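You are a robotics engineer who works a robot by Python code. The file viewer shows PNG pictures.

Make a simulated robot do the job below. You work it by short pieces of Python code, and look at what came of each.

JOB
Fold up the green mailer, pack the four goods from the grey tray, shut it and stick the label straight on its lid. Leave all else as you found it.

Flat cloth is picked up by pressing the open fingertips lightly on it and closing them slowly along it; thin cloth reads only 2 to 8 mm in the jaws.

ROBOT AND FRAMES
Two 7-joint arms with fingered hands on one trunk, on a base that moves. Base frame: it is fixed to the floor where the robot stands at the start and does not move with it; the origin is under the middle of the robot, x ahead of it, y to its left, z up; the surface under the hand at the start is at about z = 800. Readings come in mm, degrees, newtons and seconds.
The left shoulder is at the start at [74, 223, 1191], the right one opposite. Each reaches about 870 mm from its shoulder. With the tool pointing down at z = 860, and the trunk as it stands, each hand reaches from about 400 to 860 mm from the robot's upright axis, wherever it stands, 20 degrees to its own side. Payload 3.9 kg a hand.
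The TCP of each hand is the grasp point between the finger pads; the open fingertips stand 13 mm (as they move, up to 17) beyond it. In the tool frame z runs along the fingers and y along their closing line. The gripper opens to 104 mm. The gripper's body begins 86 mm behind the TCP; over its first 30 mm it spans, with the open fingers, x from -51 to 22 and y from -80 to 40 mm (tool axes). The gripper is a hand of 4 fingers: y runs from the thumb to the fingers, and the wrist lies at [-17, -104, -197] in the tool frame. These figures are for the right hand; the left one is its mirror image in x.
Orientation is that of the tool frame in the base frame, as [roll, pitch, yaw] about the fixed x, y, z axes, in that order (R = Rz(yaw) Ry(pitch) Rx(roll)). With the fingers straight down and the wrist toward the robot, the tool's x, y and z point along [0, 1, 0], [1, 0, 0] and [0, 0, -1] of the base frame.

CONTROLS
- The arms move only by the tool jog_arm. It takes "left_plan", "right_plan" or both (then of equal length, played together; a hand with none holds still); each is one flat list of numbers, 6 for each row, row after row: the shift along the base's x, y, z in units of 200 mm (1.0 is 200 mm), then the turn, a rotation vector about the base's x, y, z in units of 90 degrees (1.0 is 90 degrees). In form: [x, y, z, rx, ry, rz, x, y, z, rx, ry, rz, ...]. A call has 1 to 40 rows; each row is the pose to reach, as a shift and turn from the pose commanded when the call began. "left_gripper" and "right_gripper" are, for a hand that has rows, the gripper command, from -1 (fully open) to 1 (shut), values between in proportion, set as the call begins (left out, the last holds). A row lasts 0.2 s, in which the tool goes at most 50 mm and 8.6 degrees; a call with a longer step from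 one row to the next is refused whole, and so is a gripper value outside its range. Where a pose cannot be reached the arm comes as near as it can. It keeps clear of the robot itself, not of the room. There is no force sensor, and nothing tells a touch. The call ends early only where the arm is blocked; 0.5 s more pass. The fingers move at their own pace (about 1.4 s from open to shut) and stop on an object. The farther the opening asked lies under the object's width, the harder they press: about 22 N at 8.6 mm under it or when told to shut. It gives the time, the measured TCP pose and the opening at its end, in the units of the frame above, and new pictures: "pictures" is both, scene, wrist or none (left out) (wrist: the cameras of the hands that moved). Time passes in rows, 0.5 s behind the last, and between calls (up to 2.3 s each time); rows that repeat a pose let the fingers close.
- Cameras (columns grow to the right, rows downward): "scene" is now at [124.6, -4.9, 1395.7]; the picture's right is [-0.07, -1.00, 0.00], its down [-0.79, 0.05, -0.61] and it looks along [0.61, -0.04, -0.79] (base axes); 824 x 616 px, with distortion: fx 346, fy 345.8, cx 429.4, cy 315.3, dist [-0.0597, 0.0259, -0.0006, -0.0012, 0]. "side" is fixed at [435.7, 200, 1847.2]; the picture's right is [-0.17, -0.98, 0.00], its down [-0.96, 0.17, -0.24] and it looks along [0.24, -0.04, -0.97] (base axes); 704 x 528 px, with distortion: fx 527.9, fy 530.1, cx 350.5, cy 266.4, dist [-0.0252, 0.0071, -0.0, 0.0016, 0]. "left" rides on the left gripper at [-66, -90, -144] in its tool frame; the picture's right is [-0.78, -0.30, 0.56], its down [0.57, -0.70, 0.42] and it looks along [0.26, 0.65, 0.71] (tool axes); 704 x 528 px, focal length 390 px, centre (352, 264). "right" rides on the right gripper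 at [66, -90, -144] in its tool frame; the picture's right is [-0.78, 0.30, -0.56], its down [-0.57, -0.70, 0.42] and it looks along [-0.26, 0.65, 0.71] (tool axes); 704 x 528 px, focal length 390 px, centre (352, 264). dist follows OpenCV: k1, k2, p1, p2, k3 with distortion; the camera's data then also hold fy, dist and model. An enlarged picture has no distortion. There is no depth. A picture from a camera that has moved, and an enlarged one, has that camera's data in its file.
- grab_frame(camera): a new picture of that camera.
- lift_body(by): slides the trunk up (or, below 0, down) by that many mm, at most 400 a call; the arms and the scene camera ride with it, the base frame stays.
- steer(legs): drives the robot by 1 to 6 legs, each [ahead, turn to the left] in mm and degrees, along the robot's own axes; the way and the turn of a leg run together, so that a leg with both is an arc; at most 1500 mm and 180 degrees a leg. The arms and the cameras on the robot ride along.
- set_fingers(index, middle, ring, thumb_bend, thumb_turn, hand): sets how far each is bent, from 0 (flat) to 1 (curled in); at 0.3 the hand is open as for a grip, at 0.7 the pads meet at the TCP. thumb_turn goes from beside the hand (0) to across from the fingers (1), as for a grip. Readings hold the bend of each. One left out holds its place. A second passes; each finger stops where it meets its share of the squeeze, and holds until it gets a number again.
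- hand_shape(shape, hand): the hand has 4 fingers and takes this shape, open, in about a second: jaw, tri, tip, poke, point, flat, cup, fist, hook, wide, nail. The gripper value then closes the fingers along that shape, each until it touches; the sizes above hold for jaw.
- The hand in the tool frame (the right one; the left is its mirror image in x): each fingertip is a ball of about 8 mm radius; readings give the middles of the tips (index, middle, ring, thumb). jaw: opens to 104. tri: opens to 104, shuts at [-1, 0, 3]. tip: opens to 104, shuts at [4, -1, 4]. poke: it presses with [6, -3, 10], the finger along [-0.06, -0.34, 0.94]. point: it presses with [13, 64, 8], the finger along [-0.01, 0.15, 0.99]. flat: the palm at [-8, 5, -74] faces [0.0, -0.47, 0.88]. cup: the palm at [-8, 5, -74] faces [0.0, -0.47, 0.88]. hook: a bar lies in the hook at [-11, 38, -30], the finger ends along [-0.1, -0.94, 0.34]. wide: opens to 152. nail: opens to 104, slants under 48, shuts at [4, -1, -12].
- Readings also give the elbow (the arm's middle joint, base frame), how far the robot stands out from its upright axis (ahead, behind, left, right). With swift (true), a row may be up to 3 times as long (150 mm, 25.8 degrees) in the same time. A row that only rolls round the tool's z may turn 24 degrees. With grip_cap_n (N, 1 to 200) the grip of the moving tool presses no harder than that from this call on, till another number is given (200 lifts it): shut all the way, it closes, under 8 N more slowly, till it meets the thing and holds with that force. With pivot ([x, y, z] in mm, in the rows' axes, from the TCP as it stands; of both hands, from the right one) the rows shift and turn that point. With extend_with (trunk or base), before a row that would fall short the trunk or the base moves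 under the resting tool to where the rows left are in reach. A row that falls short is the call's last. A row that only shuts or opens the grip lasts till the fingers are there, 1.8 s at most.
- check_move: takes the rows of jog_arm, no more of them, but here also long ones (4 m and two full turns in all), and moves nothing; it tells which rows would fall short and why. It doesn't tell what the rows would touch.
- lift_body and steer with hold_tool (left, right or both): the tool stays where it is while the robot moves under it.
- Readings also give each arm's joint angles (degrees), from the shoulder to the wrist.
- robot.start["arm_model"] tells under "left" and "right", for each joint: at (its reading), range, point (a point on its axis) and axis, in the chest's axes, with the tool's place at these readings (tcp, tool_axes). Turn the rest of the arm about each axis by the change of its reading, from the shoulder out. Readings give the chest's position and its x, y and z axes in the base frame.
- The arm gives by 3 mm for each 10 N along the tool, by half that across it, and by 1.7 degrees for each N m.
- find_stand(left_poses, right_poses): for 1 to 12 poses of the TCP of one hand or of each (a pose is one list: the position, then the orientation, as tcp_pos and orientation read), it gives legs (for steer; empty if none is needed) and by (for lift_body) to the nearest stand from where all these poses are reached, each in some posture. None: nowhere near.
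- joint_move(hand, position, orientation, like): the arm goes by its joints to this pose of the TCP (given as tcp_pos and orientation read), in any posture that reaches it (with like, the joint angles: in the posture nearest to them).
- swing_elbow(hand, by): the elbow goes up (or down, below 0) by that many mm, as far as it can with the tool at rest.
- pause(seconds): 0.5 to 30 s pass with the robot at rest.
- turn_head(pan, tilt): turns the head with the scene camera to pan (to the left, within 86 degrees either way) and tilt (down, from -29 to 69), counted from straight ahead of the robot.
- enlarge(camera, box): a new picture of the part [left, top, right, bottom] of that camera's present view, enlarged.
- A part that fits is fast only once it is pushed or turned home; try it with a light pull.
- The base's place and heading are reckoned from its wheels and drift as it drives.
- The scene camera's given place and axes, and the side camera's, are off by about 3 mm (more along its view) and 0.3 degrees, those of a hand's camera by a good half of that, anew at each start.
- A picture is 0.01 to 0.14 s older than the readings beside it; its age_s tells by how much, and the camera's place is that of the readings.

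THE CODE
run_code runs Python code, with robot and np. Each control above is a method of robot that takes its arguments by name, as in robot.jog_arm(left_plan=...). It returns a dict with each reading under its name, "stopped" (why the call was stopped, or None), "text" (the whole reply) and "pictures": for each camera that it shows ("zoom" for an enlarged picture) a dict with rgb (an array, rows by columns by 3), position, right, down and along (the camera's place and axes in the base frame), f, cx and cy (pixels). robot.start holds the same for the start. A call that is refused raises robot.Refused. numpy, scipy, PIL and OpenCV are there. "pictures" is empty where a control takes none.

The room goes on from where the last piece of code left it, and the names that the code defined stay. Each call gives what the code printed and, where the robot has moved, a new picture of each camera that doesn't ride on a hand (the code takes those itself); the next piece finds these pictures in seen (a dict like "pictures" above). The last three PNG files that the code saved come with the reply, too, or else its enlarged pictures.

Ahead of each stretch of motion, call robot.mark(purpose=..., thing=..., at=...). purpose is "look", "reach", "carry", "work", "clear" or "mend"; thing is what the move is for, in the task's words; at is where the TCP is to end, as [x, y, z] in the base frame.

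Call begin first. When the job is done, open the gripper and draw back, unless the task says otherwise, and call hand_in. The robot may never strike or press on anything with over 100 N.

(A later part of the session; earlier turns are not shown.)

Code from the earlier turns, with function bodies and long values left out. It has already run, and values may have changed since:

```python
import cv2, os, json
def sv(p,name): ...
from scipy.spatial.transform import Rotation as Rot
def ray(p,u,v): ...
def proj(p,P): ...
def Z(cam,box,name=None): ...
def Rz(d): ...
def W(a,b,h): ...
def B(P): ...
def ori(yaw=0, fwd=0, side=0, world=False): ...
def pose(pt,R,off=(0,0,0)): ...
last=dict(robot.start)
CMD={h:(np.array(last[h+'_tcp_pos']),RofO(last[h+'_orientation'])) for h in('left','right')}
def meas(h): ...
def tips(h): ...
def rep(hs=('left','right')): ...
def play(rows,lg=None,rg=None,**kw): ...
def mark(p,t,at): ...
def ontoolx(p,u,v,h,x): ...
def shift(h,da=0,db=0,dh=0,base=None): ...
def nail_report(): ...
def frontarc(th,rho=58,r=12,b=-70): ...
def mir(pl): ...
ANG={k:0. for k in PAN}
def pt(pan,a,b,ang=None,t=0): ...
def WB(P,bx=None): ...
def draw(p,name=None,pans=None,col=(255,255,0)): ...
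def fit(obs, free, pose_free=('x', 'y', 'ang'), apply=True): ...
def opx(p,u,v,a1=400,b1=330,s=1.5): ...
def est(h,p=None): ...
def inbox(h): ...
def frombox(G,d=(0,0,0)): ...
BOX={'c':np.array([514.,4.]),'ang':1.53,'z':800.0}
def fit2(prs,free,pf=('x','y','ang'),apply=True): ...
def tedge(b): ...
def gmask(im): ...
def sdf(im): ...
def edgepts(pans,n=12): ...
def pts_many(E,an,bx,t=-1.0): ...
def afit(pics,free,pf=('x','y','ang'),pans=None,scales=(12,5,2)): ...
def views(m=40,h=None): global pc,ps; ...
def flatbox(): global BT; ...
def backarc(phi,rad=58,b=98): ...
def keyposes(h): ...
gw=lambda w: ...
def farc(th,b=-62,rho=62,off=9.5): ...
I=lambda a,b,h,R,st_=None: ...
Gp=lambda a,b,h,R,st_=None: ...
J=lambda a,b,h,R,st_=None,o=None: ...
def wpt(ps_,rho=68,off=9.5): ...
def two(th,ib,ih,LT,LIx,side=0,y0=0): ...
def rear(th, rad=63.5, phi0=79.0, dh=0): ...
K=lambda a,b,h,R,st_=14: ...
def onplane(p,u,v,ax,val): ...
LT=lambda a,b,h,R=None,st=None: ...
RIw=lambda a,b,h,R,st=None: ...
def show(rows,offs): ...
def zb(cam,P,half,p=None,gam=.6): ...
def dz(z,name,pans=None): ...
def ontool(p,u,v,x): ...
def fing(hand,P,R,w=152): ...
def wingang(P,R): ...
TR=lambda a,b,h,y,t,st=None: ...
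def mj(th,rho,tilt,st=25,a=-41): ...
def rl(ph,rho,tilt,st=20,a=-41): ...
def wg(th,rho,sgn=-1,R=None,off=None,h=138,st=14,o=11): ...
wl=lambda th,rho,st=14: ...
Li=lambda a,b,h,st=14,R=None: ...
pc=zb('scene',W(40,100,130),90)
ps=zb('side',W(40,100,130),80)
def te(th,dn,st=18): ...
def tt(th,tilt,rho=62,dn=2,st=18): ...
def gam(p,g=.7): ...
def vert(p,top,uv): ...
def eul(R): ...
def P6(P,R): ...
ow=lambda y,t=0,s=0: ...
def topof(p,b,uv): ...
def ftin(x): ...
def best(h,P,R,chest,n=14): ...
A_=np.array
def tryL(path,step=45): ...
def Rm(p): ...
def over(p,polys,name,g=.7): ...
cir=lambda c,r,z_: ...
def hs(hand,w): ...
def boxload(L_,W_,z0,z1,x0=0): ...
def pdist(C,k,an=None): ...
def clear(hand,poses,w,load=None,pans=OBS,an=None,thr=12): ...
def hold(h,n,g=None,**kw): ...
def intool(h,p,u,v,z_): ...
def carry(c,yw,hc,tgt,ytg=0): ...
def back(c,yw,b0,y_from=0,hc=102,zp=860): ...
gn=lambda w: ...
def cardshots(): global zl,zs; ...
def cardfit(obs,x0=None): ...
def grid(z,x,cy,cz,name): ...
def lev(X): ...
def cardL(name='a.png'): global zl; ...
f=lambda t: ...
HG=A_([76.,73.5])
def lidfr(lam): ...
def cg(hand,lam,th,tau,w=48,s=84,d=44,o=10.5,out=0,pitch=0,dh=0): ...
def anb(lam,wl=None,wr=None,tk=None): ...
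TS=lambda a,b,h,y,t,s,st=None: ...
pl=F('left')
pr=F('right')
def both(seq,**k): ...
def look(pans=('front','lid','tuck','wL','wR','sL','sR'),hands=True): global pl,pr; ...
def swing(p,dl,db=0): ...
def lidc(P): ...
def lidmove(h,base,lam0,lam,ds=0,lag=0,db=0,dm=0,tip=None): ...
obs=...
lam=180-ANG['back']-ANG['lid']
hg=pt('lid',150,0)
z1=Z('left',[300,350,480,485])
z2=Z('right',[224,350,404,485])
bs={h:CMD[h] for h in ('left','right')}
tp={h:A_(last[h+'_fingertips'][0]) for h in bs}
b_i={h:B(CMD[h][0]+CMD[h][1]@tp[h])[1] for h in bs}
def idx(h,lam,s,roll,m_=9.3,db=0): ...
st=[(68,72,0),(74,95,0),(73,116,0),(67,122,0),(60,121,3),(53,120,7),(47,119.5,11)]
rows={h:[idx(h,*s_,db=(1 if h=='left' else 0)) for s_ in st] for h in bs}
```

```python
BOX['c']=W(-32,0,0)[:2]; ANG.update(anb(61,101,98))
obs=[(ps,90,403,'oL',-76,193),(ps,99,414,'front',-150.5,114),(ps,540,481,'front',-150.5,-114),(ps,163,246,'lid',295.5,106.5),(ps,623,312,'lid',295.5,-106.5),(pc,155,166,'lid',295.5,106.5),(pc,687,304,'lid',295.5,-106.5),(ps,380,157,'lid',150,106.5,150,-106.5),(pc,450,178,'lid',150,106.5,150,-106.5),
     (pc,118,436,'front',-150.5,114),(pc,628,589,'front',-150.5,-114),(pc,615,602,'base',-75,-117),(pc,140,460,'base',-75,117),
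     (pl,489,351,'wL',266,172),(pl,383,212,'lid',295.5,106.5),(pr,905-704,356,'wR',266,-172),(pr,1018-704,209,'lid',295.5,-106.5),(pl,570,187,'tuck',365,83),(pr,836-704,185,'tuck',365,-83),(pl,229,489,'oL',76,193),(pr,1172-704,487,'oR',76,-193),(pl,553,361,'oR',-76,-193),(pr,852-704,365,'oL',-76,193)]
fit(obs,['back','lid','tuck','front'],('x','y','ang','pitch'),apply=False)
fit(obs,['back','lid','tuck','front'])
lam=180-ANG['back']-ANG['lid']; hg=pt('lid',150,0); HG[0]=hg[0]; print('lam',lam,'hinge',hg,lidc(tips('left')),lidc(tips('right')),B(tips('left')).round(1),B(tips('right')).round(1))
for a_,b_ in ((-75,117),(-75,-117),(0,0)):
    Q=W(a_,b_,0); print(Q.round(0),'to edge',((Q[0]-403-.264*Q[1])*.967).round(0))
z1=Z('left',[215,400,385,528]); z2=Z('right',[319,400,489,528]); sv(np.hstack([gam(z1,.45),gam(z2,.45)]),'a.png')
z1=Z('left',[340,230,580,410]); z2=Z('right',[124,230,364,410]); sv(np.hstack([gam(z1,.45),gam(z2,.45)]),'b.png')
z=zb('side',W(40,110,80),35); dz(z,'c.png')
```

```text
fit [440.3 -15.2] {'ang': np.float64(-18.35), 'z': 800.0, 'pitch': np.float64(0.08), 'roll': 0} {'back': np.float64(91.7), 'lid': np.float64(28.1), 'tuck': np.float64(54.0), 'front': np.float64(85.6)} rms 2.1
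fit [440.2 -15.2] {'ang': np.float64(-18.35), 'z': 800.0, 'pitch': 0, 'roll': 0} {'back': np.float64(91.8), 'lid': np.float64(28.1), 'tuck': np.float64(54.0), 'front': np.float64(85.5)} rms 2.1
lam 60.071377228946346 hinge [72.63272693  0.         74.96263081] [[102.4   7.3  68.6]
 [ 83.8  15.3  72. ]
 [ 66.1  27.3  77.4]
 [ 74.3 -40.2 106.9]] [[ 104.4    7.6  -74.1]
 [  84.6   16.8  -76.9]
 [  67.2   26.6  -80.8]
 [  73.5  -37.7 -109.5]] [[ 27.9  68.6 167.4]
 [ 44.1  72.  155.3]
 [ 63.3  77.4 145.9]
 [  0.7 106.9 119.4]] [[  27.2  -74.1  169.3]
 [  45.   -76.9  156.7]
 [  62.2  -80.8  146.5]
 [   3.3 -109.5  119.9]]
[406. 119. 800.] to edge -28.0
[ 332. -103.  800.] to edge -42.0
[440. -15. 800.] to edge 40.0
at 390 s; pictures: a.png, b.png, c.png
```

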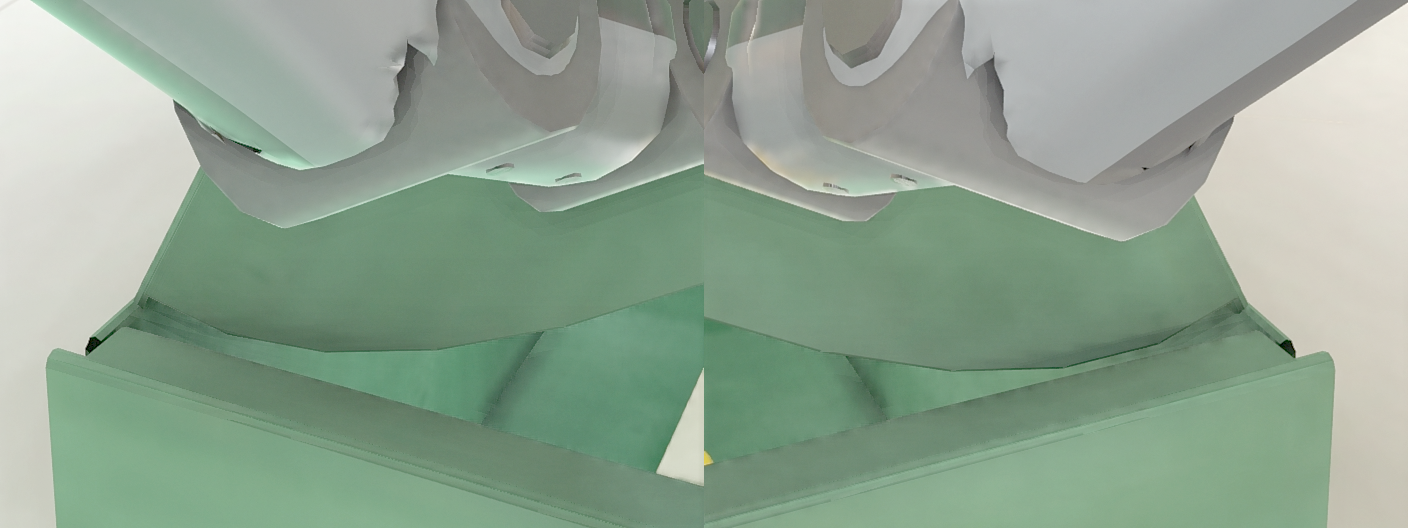

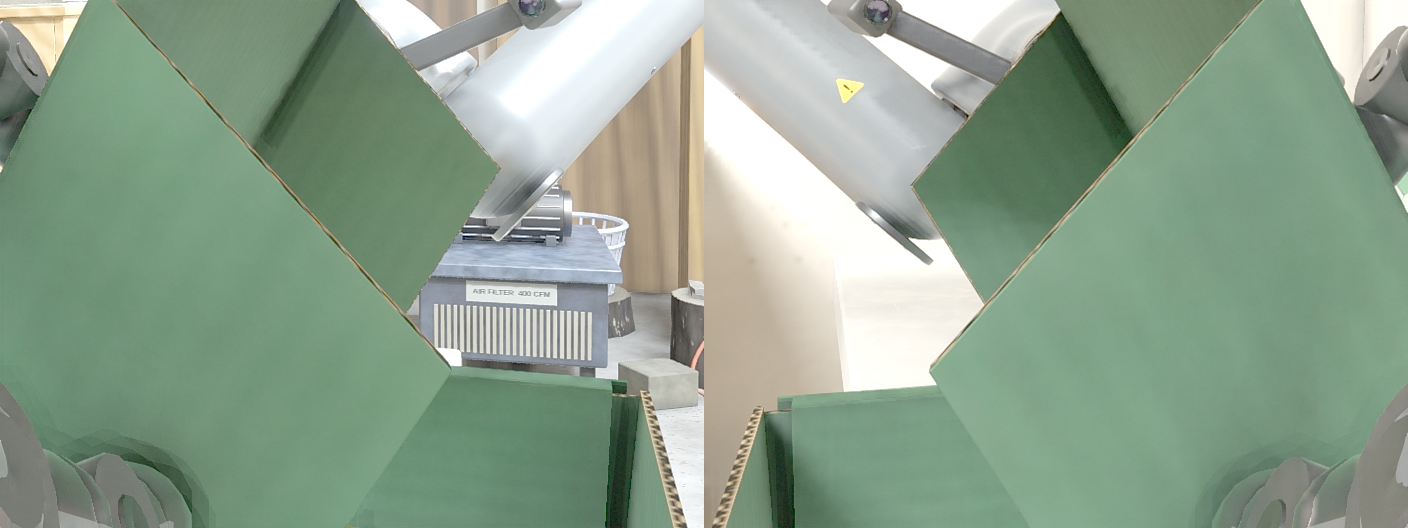

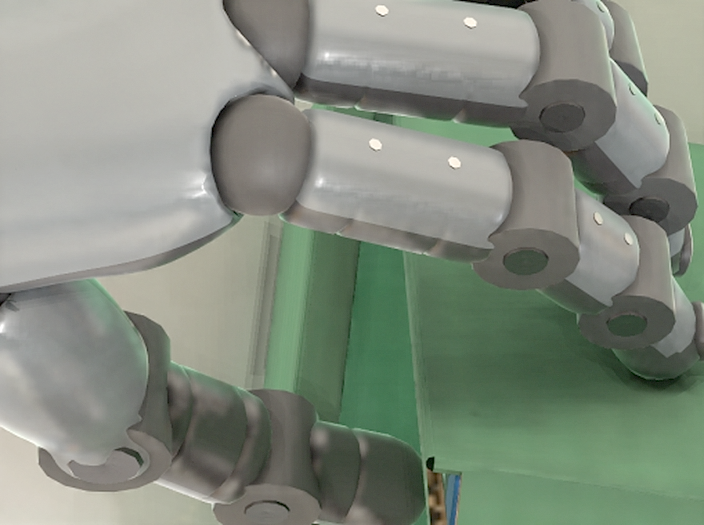

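```python
# wing root outline, for later
for p_,nm,sg,pts_ in ((Z('left',[215,400,385,528]),'L',1,((145,300),(215,326),(325,352),(440,349),(545,330),(700,283))),(Z('right',[319,400,489,528]),'R',-1,((535,303),(465,340),(360,368),(250,370),(130,352),(3,318)))):
    u,m=lidfr(lam); t=np.radians(100); o_=W(HG[0],sg*106.5,HG[1]); dv=Rz(BOX['ang'])@(np.cos(t)*A_([0,sg,0])-np.sin(t)*m); uv_=Rz(BOX['ang'])@u; n_=np.cross(uv_,dv)
    out=[]
    for a_,b_ in pts_:
        o,d=ray(p_,a_,b_); X=o+d*((o_-o)@n_)/(d@n_); out.append((round((X-o_)@uv_),round((X-o_)@dv),round(B(X)[2])))
    print(nm,out)
bL,bR=CMD['left'],CMD['right']
st=[(-5,0),(-10,0),(-14,1),(-15,6),(-15,13),(-15,20),(-15,27)]
rows={h:[shift(h,da,(1 if h=='left' else 0)*min(1,i/3),0,base=swing(b_,dl)) for i,(dl,da) in enumerate(st)] for h,b_ in (('left',bL),('right',bR))}
mark('mend','mailer',rows['right'][-1][0])
r=play(rows); rep()
BOX['c']=W(20,0,0)[:2]; ANG.update(anb(75,101,99)); look()
```

```text
L [(3, -1, 79), (6, 7, 76), (11, 20, 75), (21, 31, 78), (31, 40, 82), (47, 51, 90)]
R [(2, -1, 78), (3, 8, 74), (8, 21, 72), (16, 32, 74), (27, 42, 78), (40, 52, 84)]
t 391.8 stopped None
left tcp [531.3  51.6 954.3] box [ 65.4  92.  154.3] meas-cmd(box) [-1.8  2.8 -0.6] rot [0.7 0.3 0.3] w 49.3 [0.51, 0.51, 0.51, 0.51, 1.0]
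   tips box [[78.8, 70.0, 176.6], [92.9, 72.7, 160.2], [109.1, 78.2, 146.2], [41.5, 107.5, 135.9]] q [32.1, 57.2, -73.7, 88.2, -11.2, 61.5, 98.9]
right tcp [ 471.8 -126.   954.5] box [ 64.9 -95.3 154.5] meas-cmd(box) [-1.7  0.4  0.2] rot [-0.3 -0.3 -0.1] w 49.4 [0.5, 0.51, 0.51, 0.5, 1.0]
   tips box [[78.6, -72.5, 176.7], [92.7, -76.9, 161.3], [106.8, -80.9, 147.1], [42.1, -112.1, 135.1]] q [-27.6, 56.1, -28.0, 112.0, -19.0, 43.6, 90.9]
at 392 s; pictures: scene, side, a.png, b.png, c.png
```

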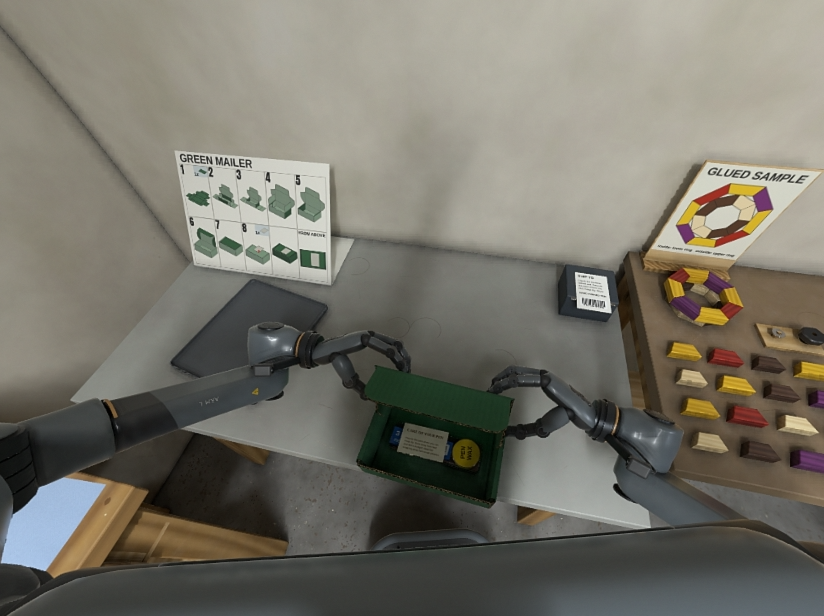

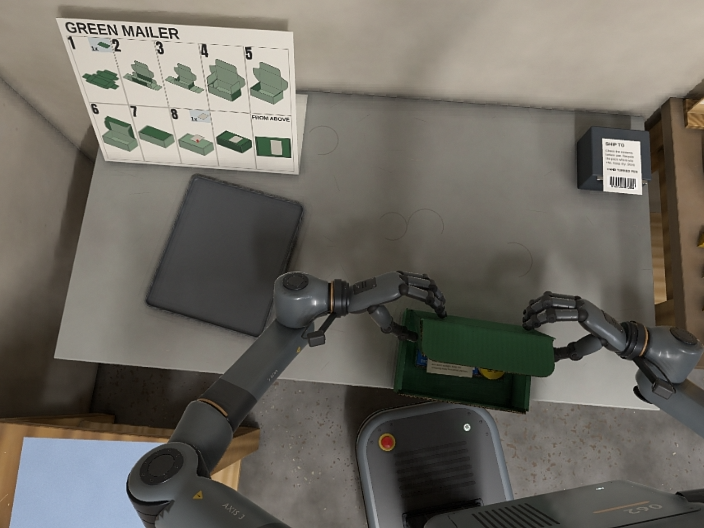

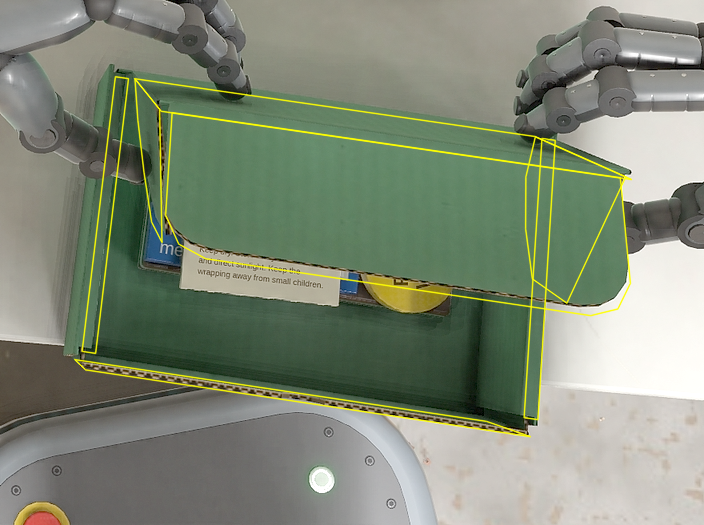

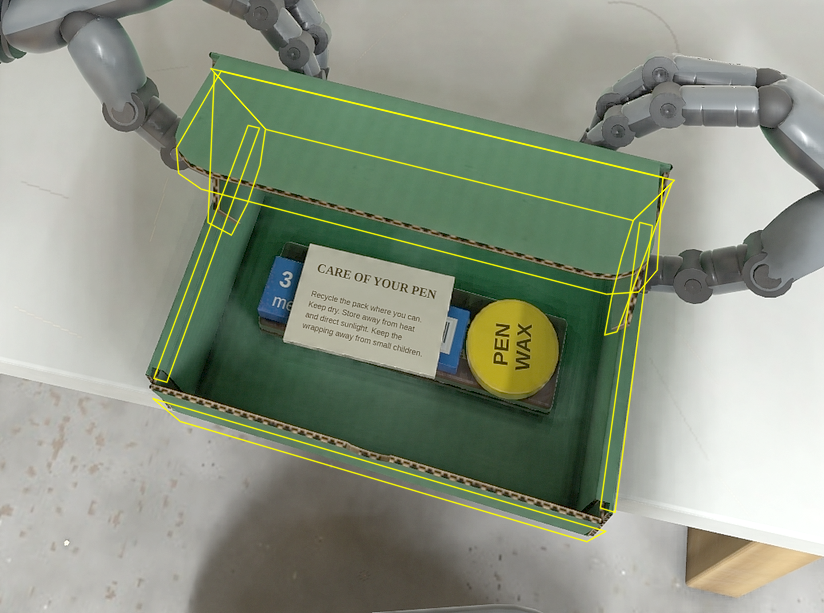

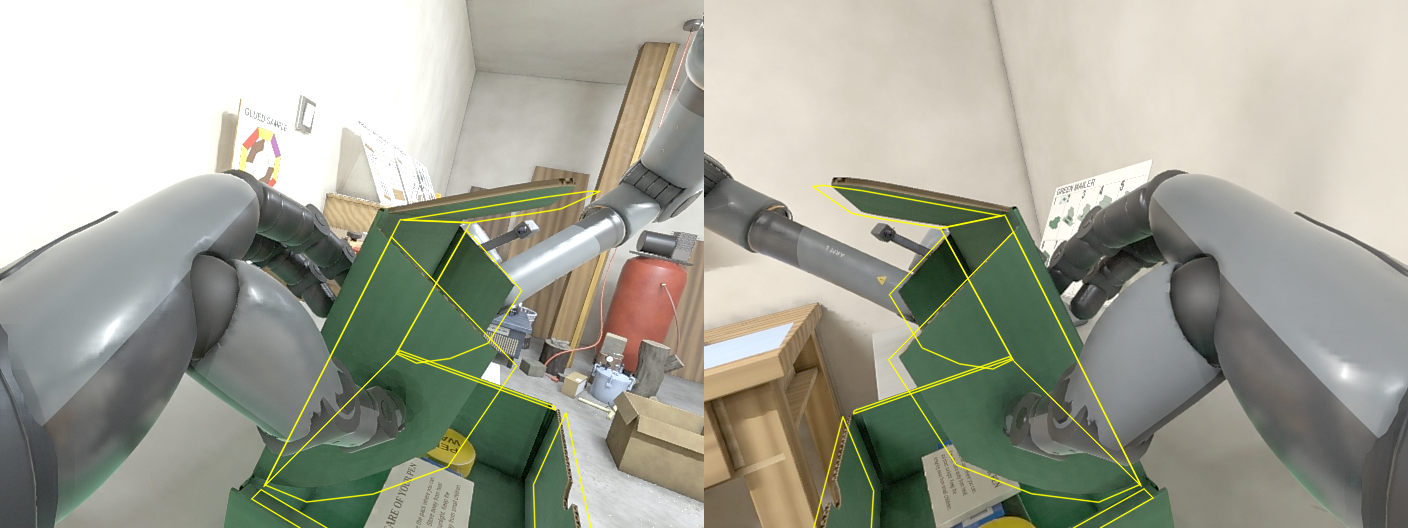

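```python
ds_=(6,16,28,40,52,62,68)
rows={h:[shift(h,d,0,0) for d in ds_] for h in ('left','right')}
mark('mend','mailer',rows['right'][-1][0])
r=play(rows); rep()
BOX['c']=W(68+3,0,0)[:2]; ANG.update(anb(76,101,99)); look()
```

```text
t 393.6 stopped None
left tcp [596.8  30.4 954.6] box [114.3  92.5 154.6] meas-cmd(box) [-0.9  3.3 -0.3] rot [0.7 0.3 0.3] w 49.1 [0.51, 0.51, 0.51, 0.51, 1.0]
   tips box [[127.7, 70.5, 176.9], [141.8, 73.2, 160.4], [158.0, 78.8, 146.4], [90.3, 108.0, 136.2]] q [40.1, 47.0, -75.4, 72.4, -9.5, 66.2, 101.8]
right tcp [ 536.7 -149.1  953.3] box [113.7 -96.8 153.3] meas-cmd(box) [-0.9 -1.1 -1. ] rot [-0.3 -0.3 -0.1] w 49.4 [0.5, 0.51, 0.51, 0.5, 1.0]
   tips box [[127.5, -74.0, 175.5], [141.6, -78.4, 160.1], [155.6, -82.4, 145.9], [90.3, -111.6, 134.8]] q [-15.4, 56.3, -30.1, 102.8, -16.2, 45.8, 95.6]
at 394 s; pictures: scene, side, a.png, b.png, c.png
```

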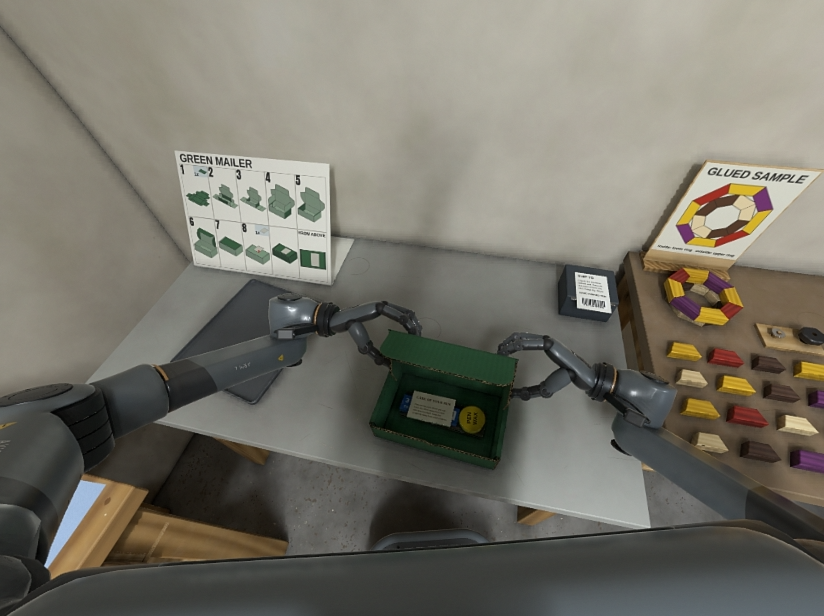

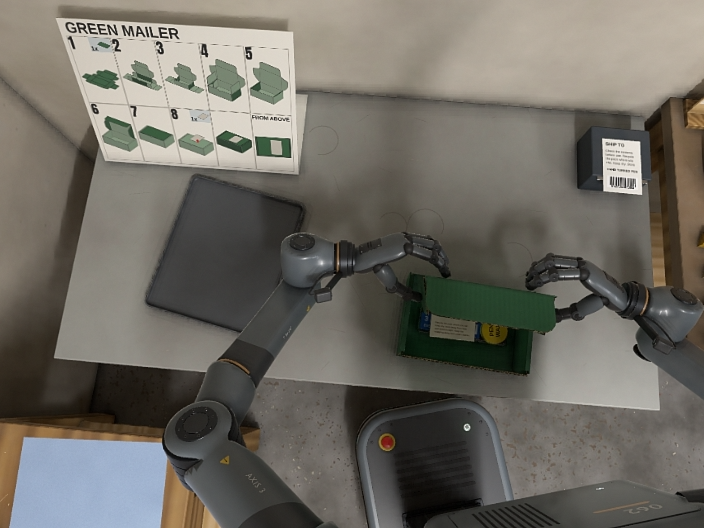

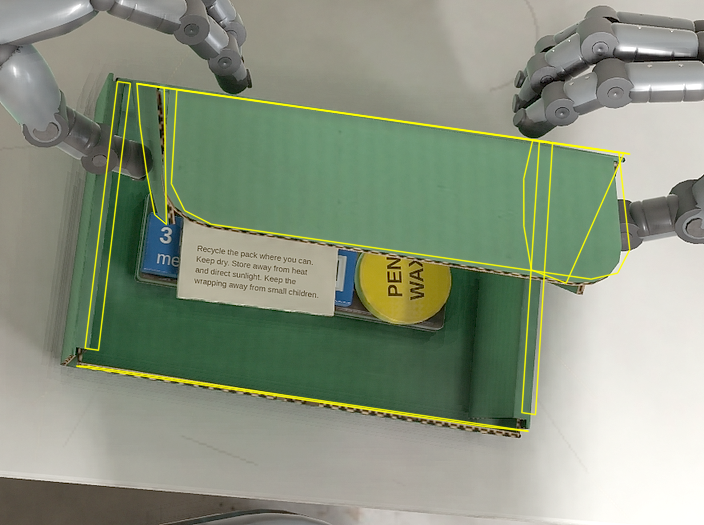

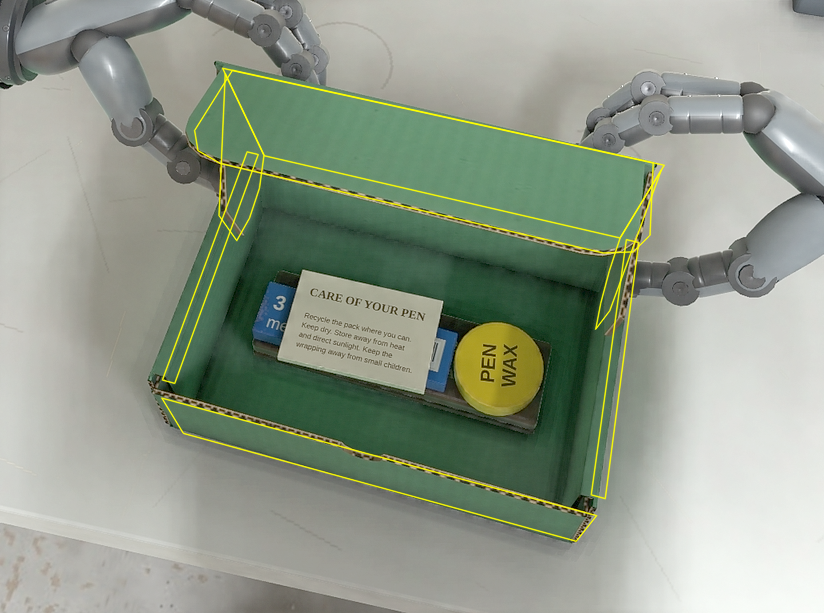

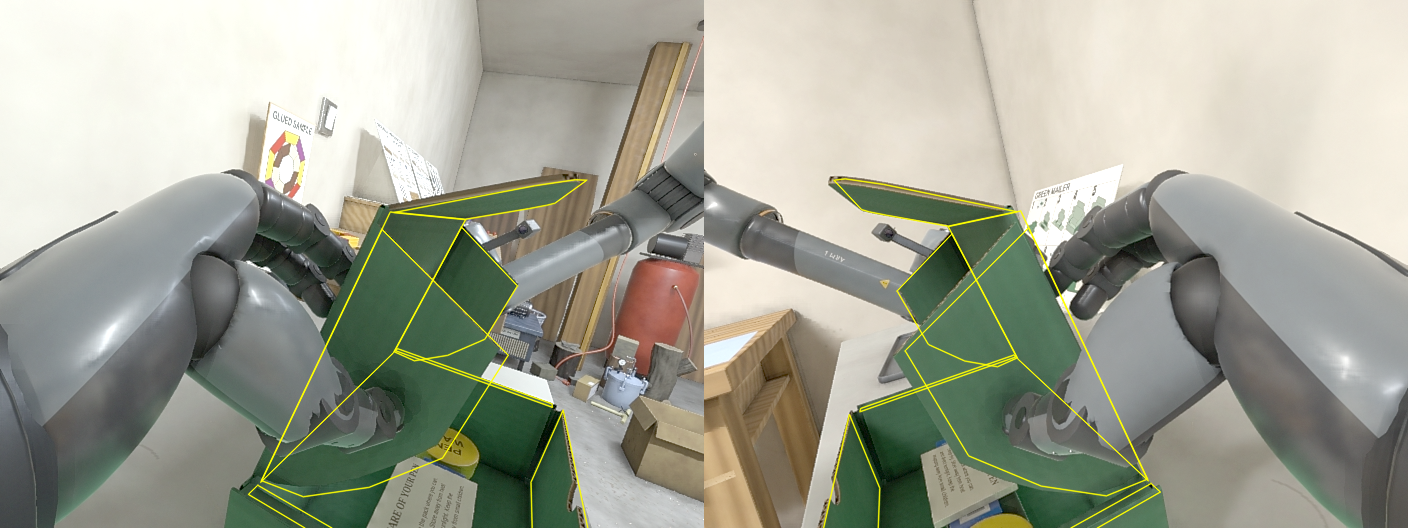

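```python
obs=[(ps,65,361,'oL',-76,193),(ps,527,427,'oR',-76,-193),(ps,100,371,'front',-150.5,114,-150.5,-114),(ps,500,432,'front',-150.5,114,-150.5,-114),(ps,160,86,'lid',295.5,106.5),(ps,624,158,'lid',295.5,-106.5),(pc,217,63,'lid',295.5,106.5),(pc,656,163,'lid',295.5,-106.5),(ps,125,80,'lid',150,106.5,150,-106.5),
     (pc,155,389,'front',-150.5,114),(pc,589,512,'front',-150.5,-114),(pc,574,542,'base',-75,-117),
     (ps,170,222,'wL',266,172),(ps,581,293,'wR',266,-172),(pc,238,236,'wL',212,172),(pc,606,336,'wR',212,-172),
     (pl,490,352,'wL',266,172),(pl,385,207,'lid',295.5,106.5),(pr,895-704,355,'wR',266,-172),(pr,1013-704,207,'lid',295.5,-106.5),(pl,577,175,'tuck',365,83),(pr,831-704,180,'tuck',365,-83),(pl,230,492,'oL',76,193),(pr,1165-704,490,'oR',76,-193),(pl,557,410,'oR',-76,-193),(pr,853-704,412,'oL',-76,193)]
fit(obs,['back','lid','tuck','front','wL','wR'])
lam=180-ANG['back']-ANG['lid']; hg=pt('lid',150,0); HG[0]=hg[0]; print('lam',lam,'hinge',hg,lidc(tips('left')),lidc(tips('right')),B(tips('left')).round(1),B(tips('right')).round(1))
for a_,b_ in ((-75,117),(-75,-117),(0,0)):
    Q=W(a_,b_,0); print(Q.round(0),'to edge',((Q[0]-403-.264*Q[1])*.967).round(0))
look()
```

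```text
fit [526.6 -39.9] {'ang': np.float64(-19.0), 'z': 800.0, 'pitch': 0, 'roll': 0} {'back': np.float64(91.2), 'lid': np.float64(12.5), 'tuck': np.float64(53.4), 'front': np.float64(86.2), 'wL': np.float64(105.4), 'wR': np.float64(90.0)} rms 2.5
lam 76.21943212791733 hinge [73.36852096  0.         74.98225307] [[102.8   8.5  67.5]
 [ 83.5  18.2  70.4]
 [ 66.1  30.5  76.1]
 [ 72.4 -38.  104.6]] [[ 101.1    9.5  -77.1]
 [  82.8   19.6  -81.3]
 [  65.7   29.9  -85.1]
 [  70.4  -35.8 -115.1]] [[ 57.1  67.5 176.9]
 [ 71.1  70.4 160.4]
 [ 87.3  76.1 146.4]
 [ 19.3 104.6 136.2]] [[  58.6  -77.1  175.5]
 [  72.7  -81.3  160.1]
 [  86.8  -85.1  145.9]
 [  21.8 -115.1  134.8]]
[494.  95. 800.] to edge 64.0
[ 418. -126.  800.] to edge 46.0
[527. -40. 800.] to edge 130.0
at 394 s; pictures: a.png, b.png, c.png
```

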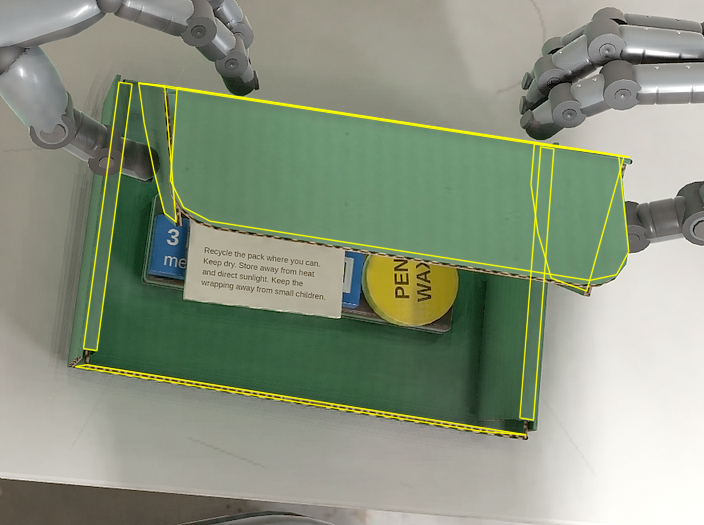

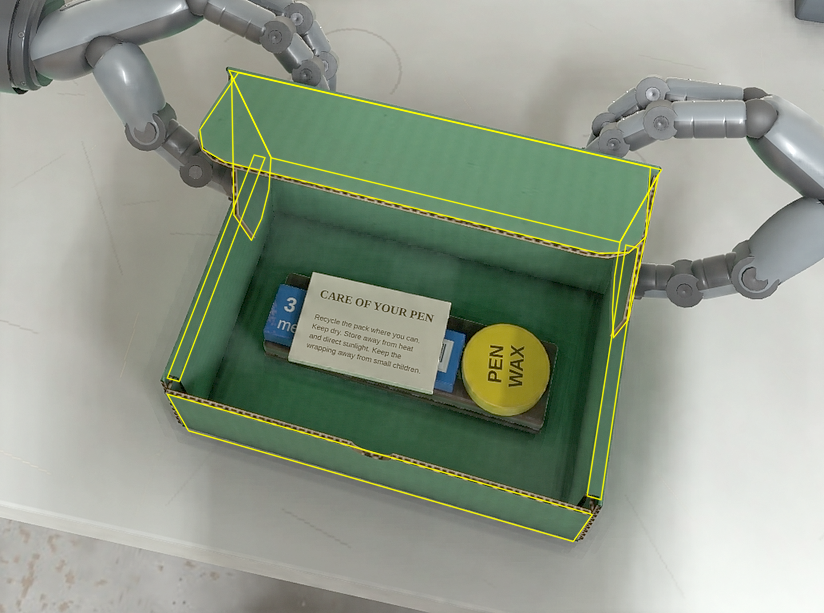

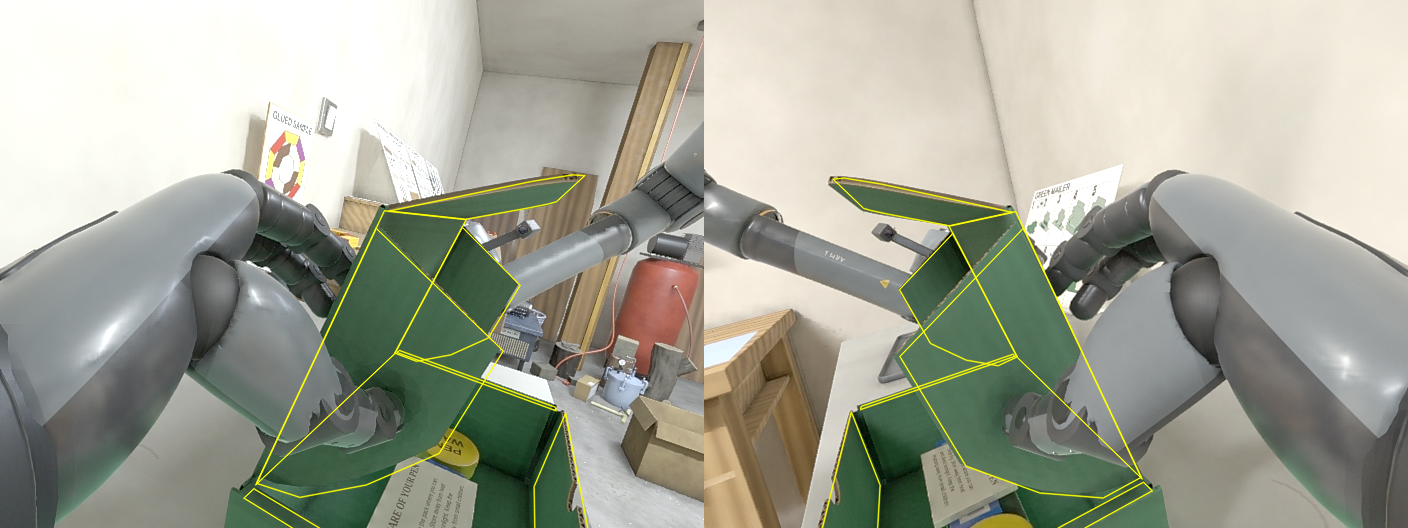

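```python
HG[:]=(73.5,75)
bL,bR=CMD['left'],CMD['right']
st=[(0,.5),(1.5,1),(5,1),(9,1),(13,1),(17,1),(21,1),(25,1),(28,1)]
rows={'left':[swing(bL,dl) for dl,f_ in st],'right':[swing(bR,dl,7.5*f_) for dl,f_ in st]}
mark('work','mailer lid',rows['right'][-1][0])
r=play(rows); rep()
ANG.update(anb(48.2,107,99)); look()
```

```text
t 395.9 stopped None
left tcp [564.4  40.1 932.5] box [  9.6  88.  132.5] meas-cmd(box) [-0.7  1.9  0.6] rot [0.3 0.6 0.5] w 49.8 [0.5, 0.51, 0.51, 0.53, 1.0]
   tips box [[12.8, 65.9, 160.6], [31.4, 69.1, 150.7], [52.2, 74.8, 145.8], [-3.2, 103.0, 104.9]] q [29.7, 48.7, -67.9, 77.8, -13.6, 67.8, 72.9]
right tcp [ 510.5 -129.7  931.6] box [ 14.  -90.1 131.6] meas-cmd(box) [ 2.1  1.2 -0.5] rot [ 0.1 -0.2 -0.4] w 50.8 [0.51, 0.51, 0.51, 0.5, 1.0]
   tips box [[16.1, -68.3, 158.4], [35.3, -71.6, 150.6], [54.4, -75.4, 144.6], [2.0, -106.0, 104.1]] q [-22.6, 47.9, -26.2, 103.9, -24.6, 49.2, 68.4]
at 396 s; pictures: scene, side, a.png, b.png, c.png
```

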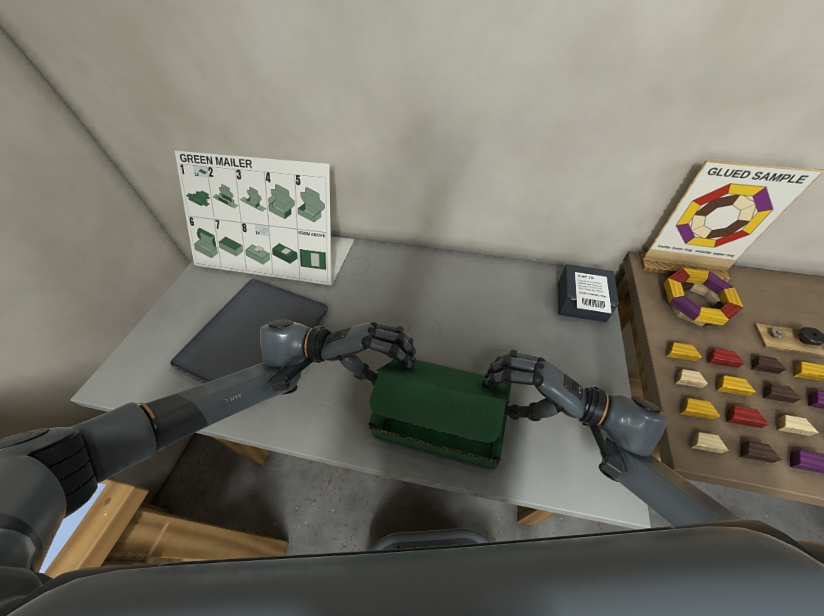

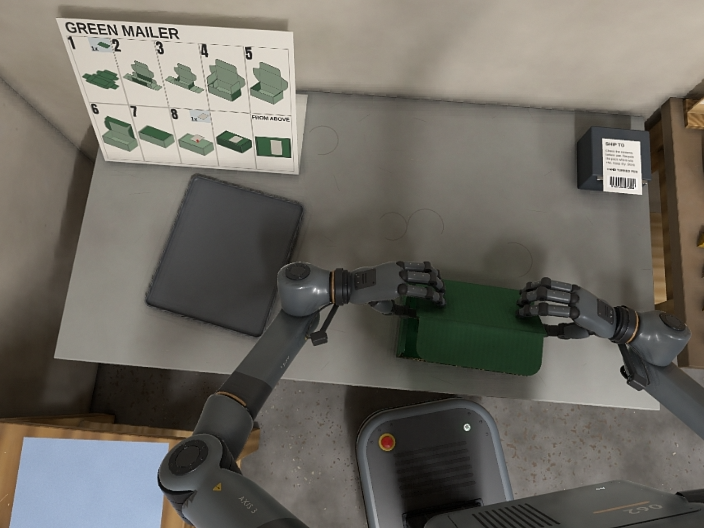

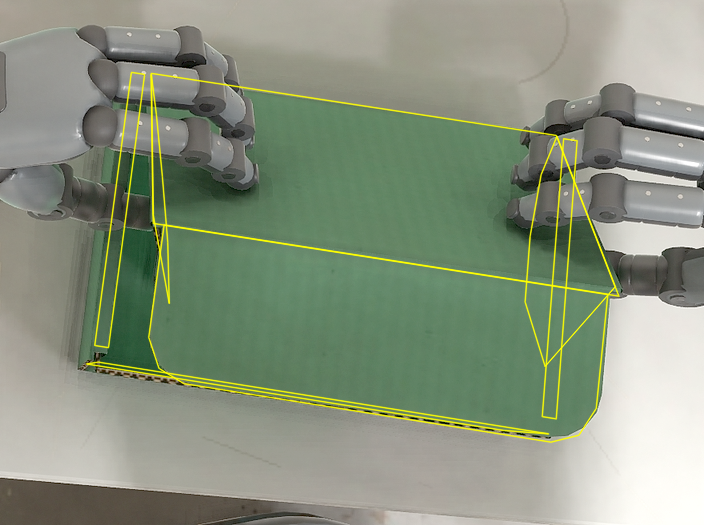

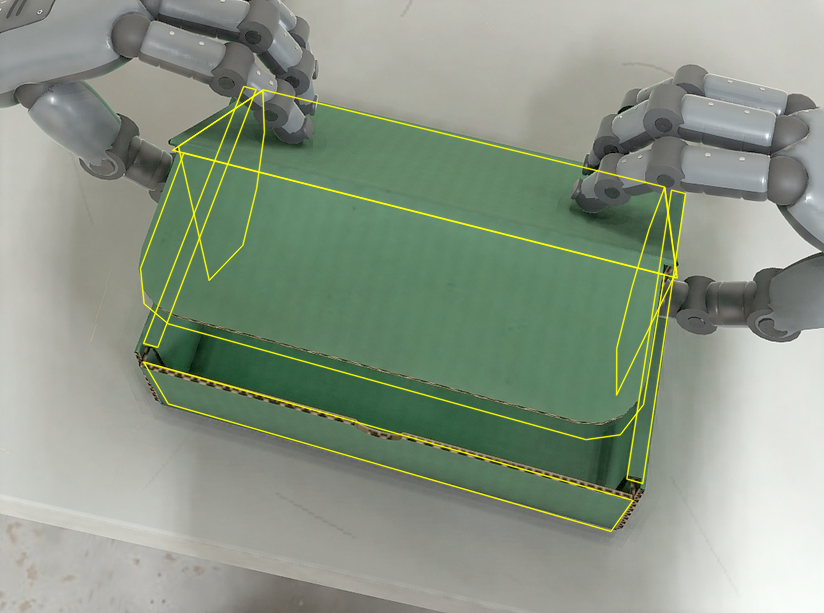

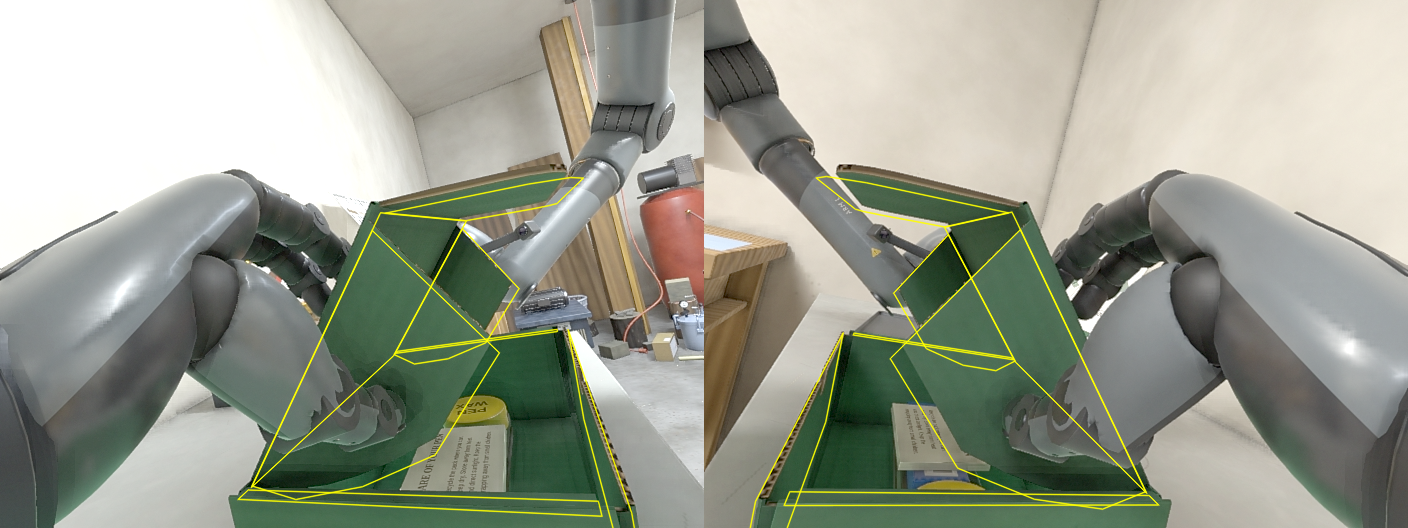

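```python
ANG.update(anb(51))
obs=[(ps,83,367,'oL',-76,193),(ps,130,377,'front',-150.5,114,-150.5,-114),(ps,540,437,'front',-150.5,114,-150.5,-114),(ps,153,222,'lid',295.5,106.5),(ps,621,292,'lid',295.5,-106.5),(pc,170,141,'lid',295.5,106.5),(pc,678,264,'lid',295.5,-106.5),(ps,380,111,'lid',150,106.5,150,-106.5),(pc,450,135,'lid',150,106.5,150,-106.5),
     (pc,143,362,'front',-150.5,114),(pc,636,496,'front',-150.5,-114),(pc,615,532,'base',-75,-117),(pc,161,402,'base',-75,117),
     (pl,487,341,'wL',266,172),(pl,372,203,'lid',295.5,106.5),(pr,905-704,347,'wR',266,-172),(pr,1027-704,198,'lid',295.5,-106.5),(pl,563,168,'tuck',365,83),(pr,841-704,168,'tuck',365,-83),(pl,231,496,'oL',76,193),(pr,1171-704,500,'oR',76,-193),(pl,562,328,'oR',-76,-193),(pr,847-704,332,'oL',-76,193),(pl,632,513,'oL',-76,193),(pr,770-704,506,'oR',-76,-193)]
fit(obs,['back','lid','tuck','front'])
lam=180-ANG['back']-ANG['lid']; hg=pt('lid',150,0); HG[0]=hg[0]; print('lam',lam,'hinge',hg,lidc(tips('left')),lidc(tips('right')),B(tips('left')).round(1),B(tips('right')).round(1))
z2=Z('right',[200,380,400,528]); im=draw({**z2,'rgb':gam(z2,.45)},None,['sR']); T=tips('right')[3]; uv=proj(z2,[T])[0]; cv2.circle(im,(int(uv[0]),int(uv[1])),int(8*z2['f']/((T-z2['position'])@z2['along'])),(255,0,0),1); sv(im,'a.png')
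def tuckpose(lam,psi,tilt,yaw=0,side=0,w=56,r=44,o=10.5,b=20):
    u,m=lidfr(lam); p=np.radians(psi); t=np.cos(p)*u-np.sin(p)*m; n=np.sin(p)*u+np.cos(p)*m
    return pose(W(*(A_([HG[0],b,HG[1]])+145.5*u+r*t+o*n)),ori(yaw,tilt,side),(0,-(w/2+8),3))
for yaw_,side_ in ((0,0),(-15,0),(0,-15),(-12,-12)):
    path=[shift('left',0,16,0),TS(-20,140,175,-30,6,-40),tuckpose(35,54,6,yaw_,side_,o=30),tuckpose(35,54,4,yaw_,side_),tuckpose(35,108,20,yaw_,side_),tuckpose(24,108,9,yaw_,side_),TS(-60,10,92,yaw_,-8,side_)]
    print(yaw_,side_); tryL(path)
```

```text
fit [525.8 -38.7] {'ang': np.float64(-18.35), 'z': 800.0, 'pitch': 0, 'roll': 0} {'back': np.float64(90.9), 'lid': np.float64(38.6), 'tuck': np.float64(54.3), 'front': np.float64(85.9)} rms 2.5
lam 50.52132107138116 hinge [73.85915581  0.         74.99132266] [[103.7   8.8  64.9]
 [ 84.2  16.8  67.8]
 [ 67.2  29.9  73.3]
 [ 70.6 -38.7 102.1]] [[ 100.9    8.7  -69.4]
 [  82.6   18.6  -72.9]
 [  65.9   29.4  -77. ]
 [  68.2  -37.1 -106.9]] [[ 14.7  64.9 160.6]
 [ 33.3  67.8 150.7]
 [ 54.2  73.3 145.8]
 [ -0.8 102.1 104.9]] [[  16.4  -69.4  158.4]
 [  35.7  -72.9  150.6]
 [  54.7  -77.   144.6]
 [   1.9 -106.9  104.1]]
0 0
23 left hand would fall short: row 13, 14, 15, 16, 17 (row 13: joint 3, 4 at its end (1 is at the shoulder); short by 6.0 mm and 2.0 degrees; another posture of the arm reaches the last pose; with extend_with the robot looks for a place from which the rows are in
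-15 0
22 left hand would fall short: row 14, 15, 16, 17, 18, 19, 20, 21, 22 (row 14: joint 4, 5, 7 at its end (1 is at the shoulder); short by 9.0 mm and 3.0 degrees; another posture of the arm reaches the last pose; with extend_with the robot looks for a place from wh
0 -15
21 left hand would fall short: row 13, 14 (row 13: joint 3, 4 at its end (1 is at the shoulder); short by 14.0 mm and 4.0 degrees; another posture of the arm reaches the last pose; with extend_with the robot looks for a place from which the rows are in reach)
-12 -12
21 every row is in reach
at 396 s; pictures: scene, side, a.png
```

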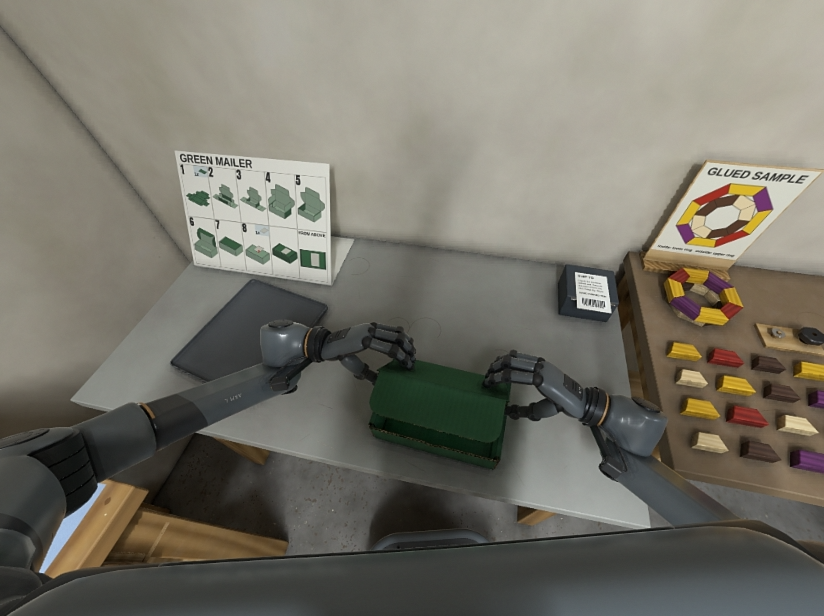

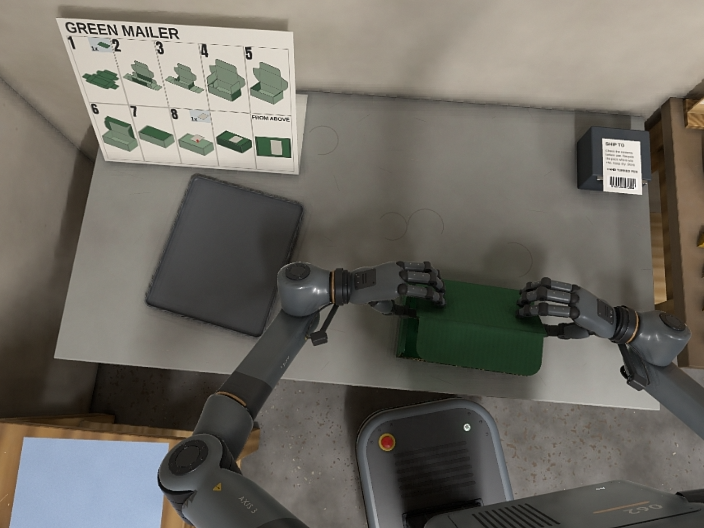

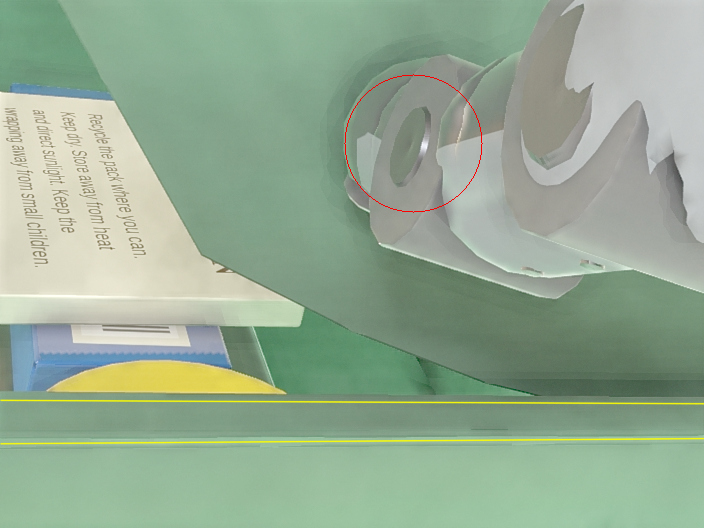

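```python
bL,bR=CMD['left'],CMD['right']; tpR=A_(last['right_fingertips'][0]); tpL=A_(last['left_fingertips'][0])
def taurot(h,p,lam,dt,tip):
    u,m=lidfr(lam); ax=Rz(BOX['ang'])@u*(1 if h=='right' else -1)
    return pose(p[0]+p[1]@tip,Rot.from_rotvec(ax*np.radians(dt)).as_matrix()@p[1],tip)
stR=[(3.5,0,0),(7.5,-1,1),(11,-3,3),(14,-4.5,4),(17,-4.5,4)]; stL=[(3.5,0,0),(7.5,1,2),(11,3,7),(13.5,4.5,12),(14,5,16)]
rows={'right':[taurot('right',swing(bR,dl,db),lam-dl,dt,tpR) for dl,db,dt in stR],'left':[taurot('left',swing(bL,dl,db),lam-dl,dt,tpL) for dl,db,dt in stL]}
for h in rows: print([B(p[0]+p[1]@A_(last[h+'_fingertips'][3])).round(0).tolist() for p in rows[h]])
```

```text
[[-2.0, -108.0, 100.0], [-3.0, -110.0, 95.0], [-3.0, -114.0, 92.0], [-3.0, -116.0, 88.0], [-4.0, -116.0, 84.0]]
[[-1.0, 100.0, 100.0], [-2.0, 103.0, 95.0], [-1.0, 109.0, 93.0], [1.0, 114.0, 93.0], [3.0, 117.0, 95.0]]
at 396 s; pictures: none, as the robot has not moved
```

```python
mark('work','mailer lid',rows['right'][-1][0])
r=play(rows); rep()
ANG.update(anb(36,90,90)); look()
```

```text
t 397.4 stopped None
left tcp [558.5  51.5 919.3] box [  2.6  95.9 119.3] meas-cmd(box) [-2.   1.3 -1.6] rot [-0.   0.6  0.7] w 48.4 [0.52, 0.51, 0.51, 0.51, 1.0]
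   tips box [[-5.4, 71.9, 139.8], [15.3, 69.8, 137.1], [37.3, 71.5, 138.3], [1.2, 117.2, 95.0]] q [35.7, 50.4, -70.3, 77.3, -24.9, 70.9, 65.3]
right tcp [ 494.9 -133.2  913.9] box [  0.4 -99.4 113.9] meas-cmd(box) [ 1.5 -1.3  1.1] rot [ 0.2 -0.1 -0.5] w 50.6 [0.49, 0.51, 0.51, 0.5, 1.0]
   tips box [[-6.8, -75.6, 140.2], [14.8, -79.2, 137.2], [34.9, -82.6, 137.2], [-2.7, -115.7, 85.1]] q [-24.8, 46.0, -24.2, 102.6, -31.1, 53.6, 54.2]
at 397 s; pictures: scene, side, a.png, b.png, c.png
```

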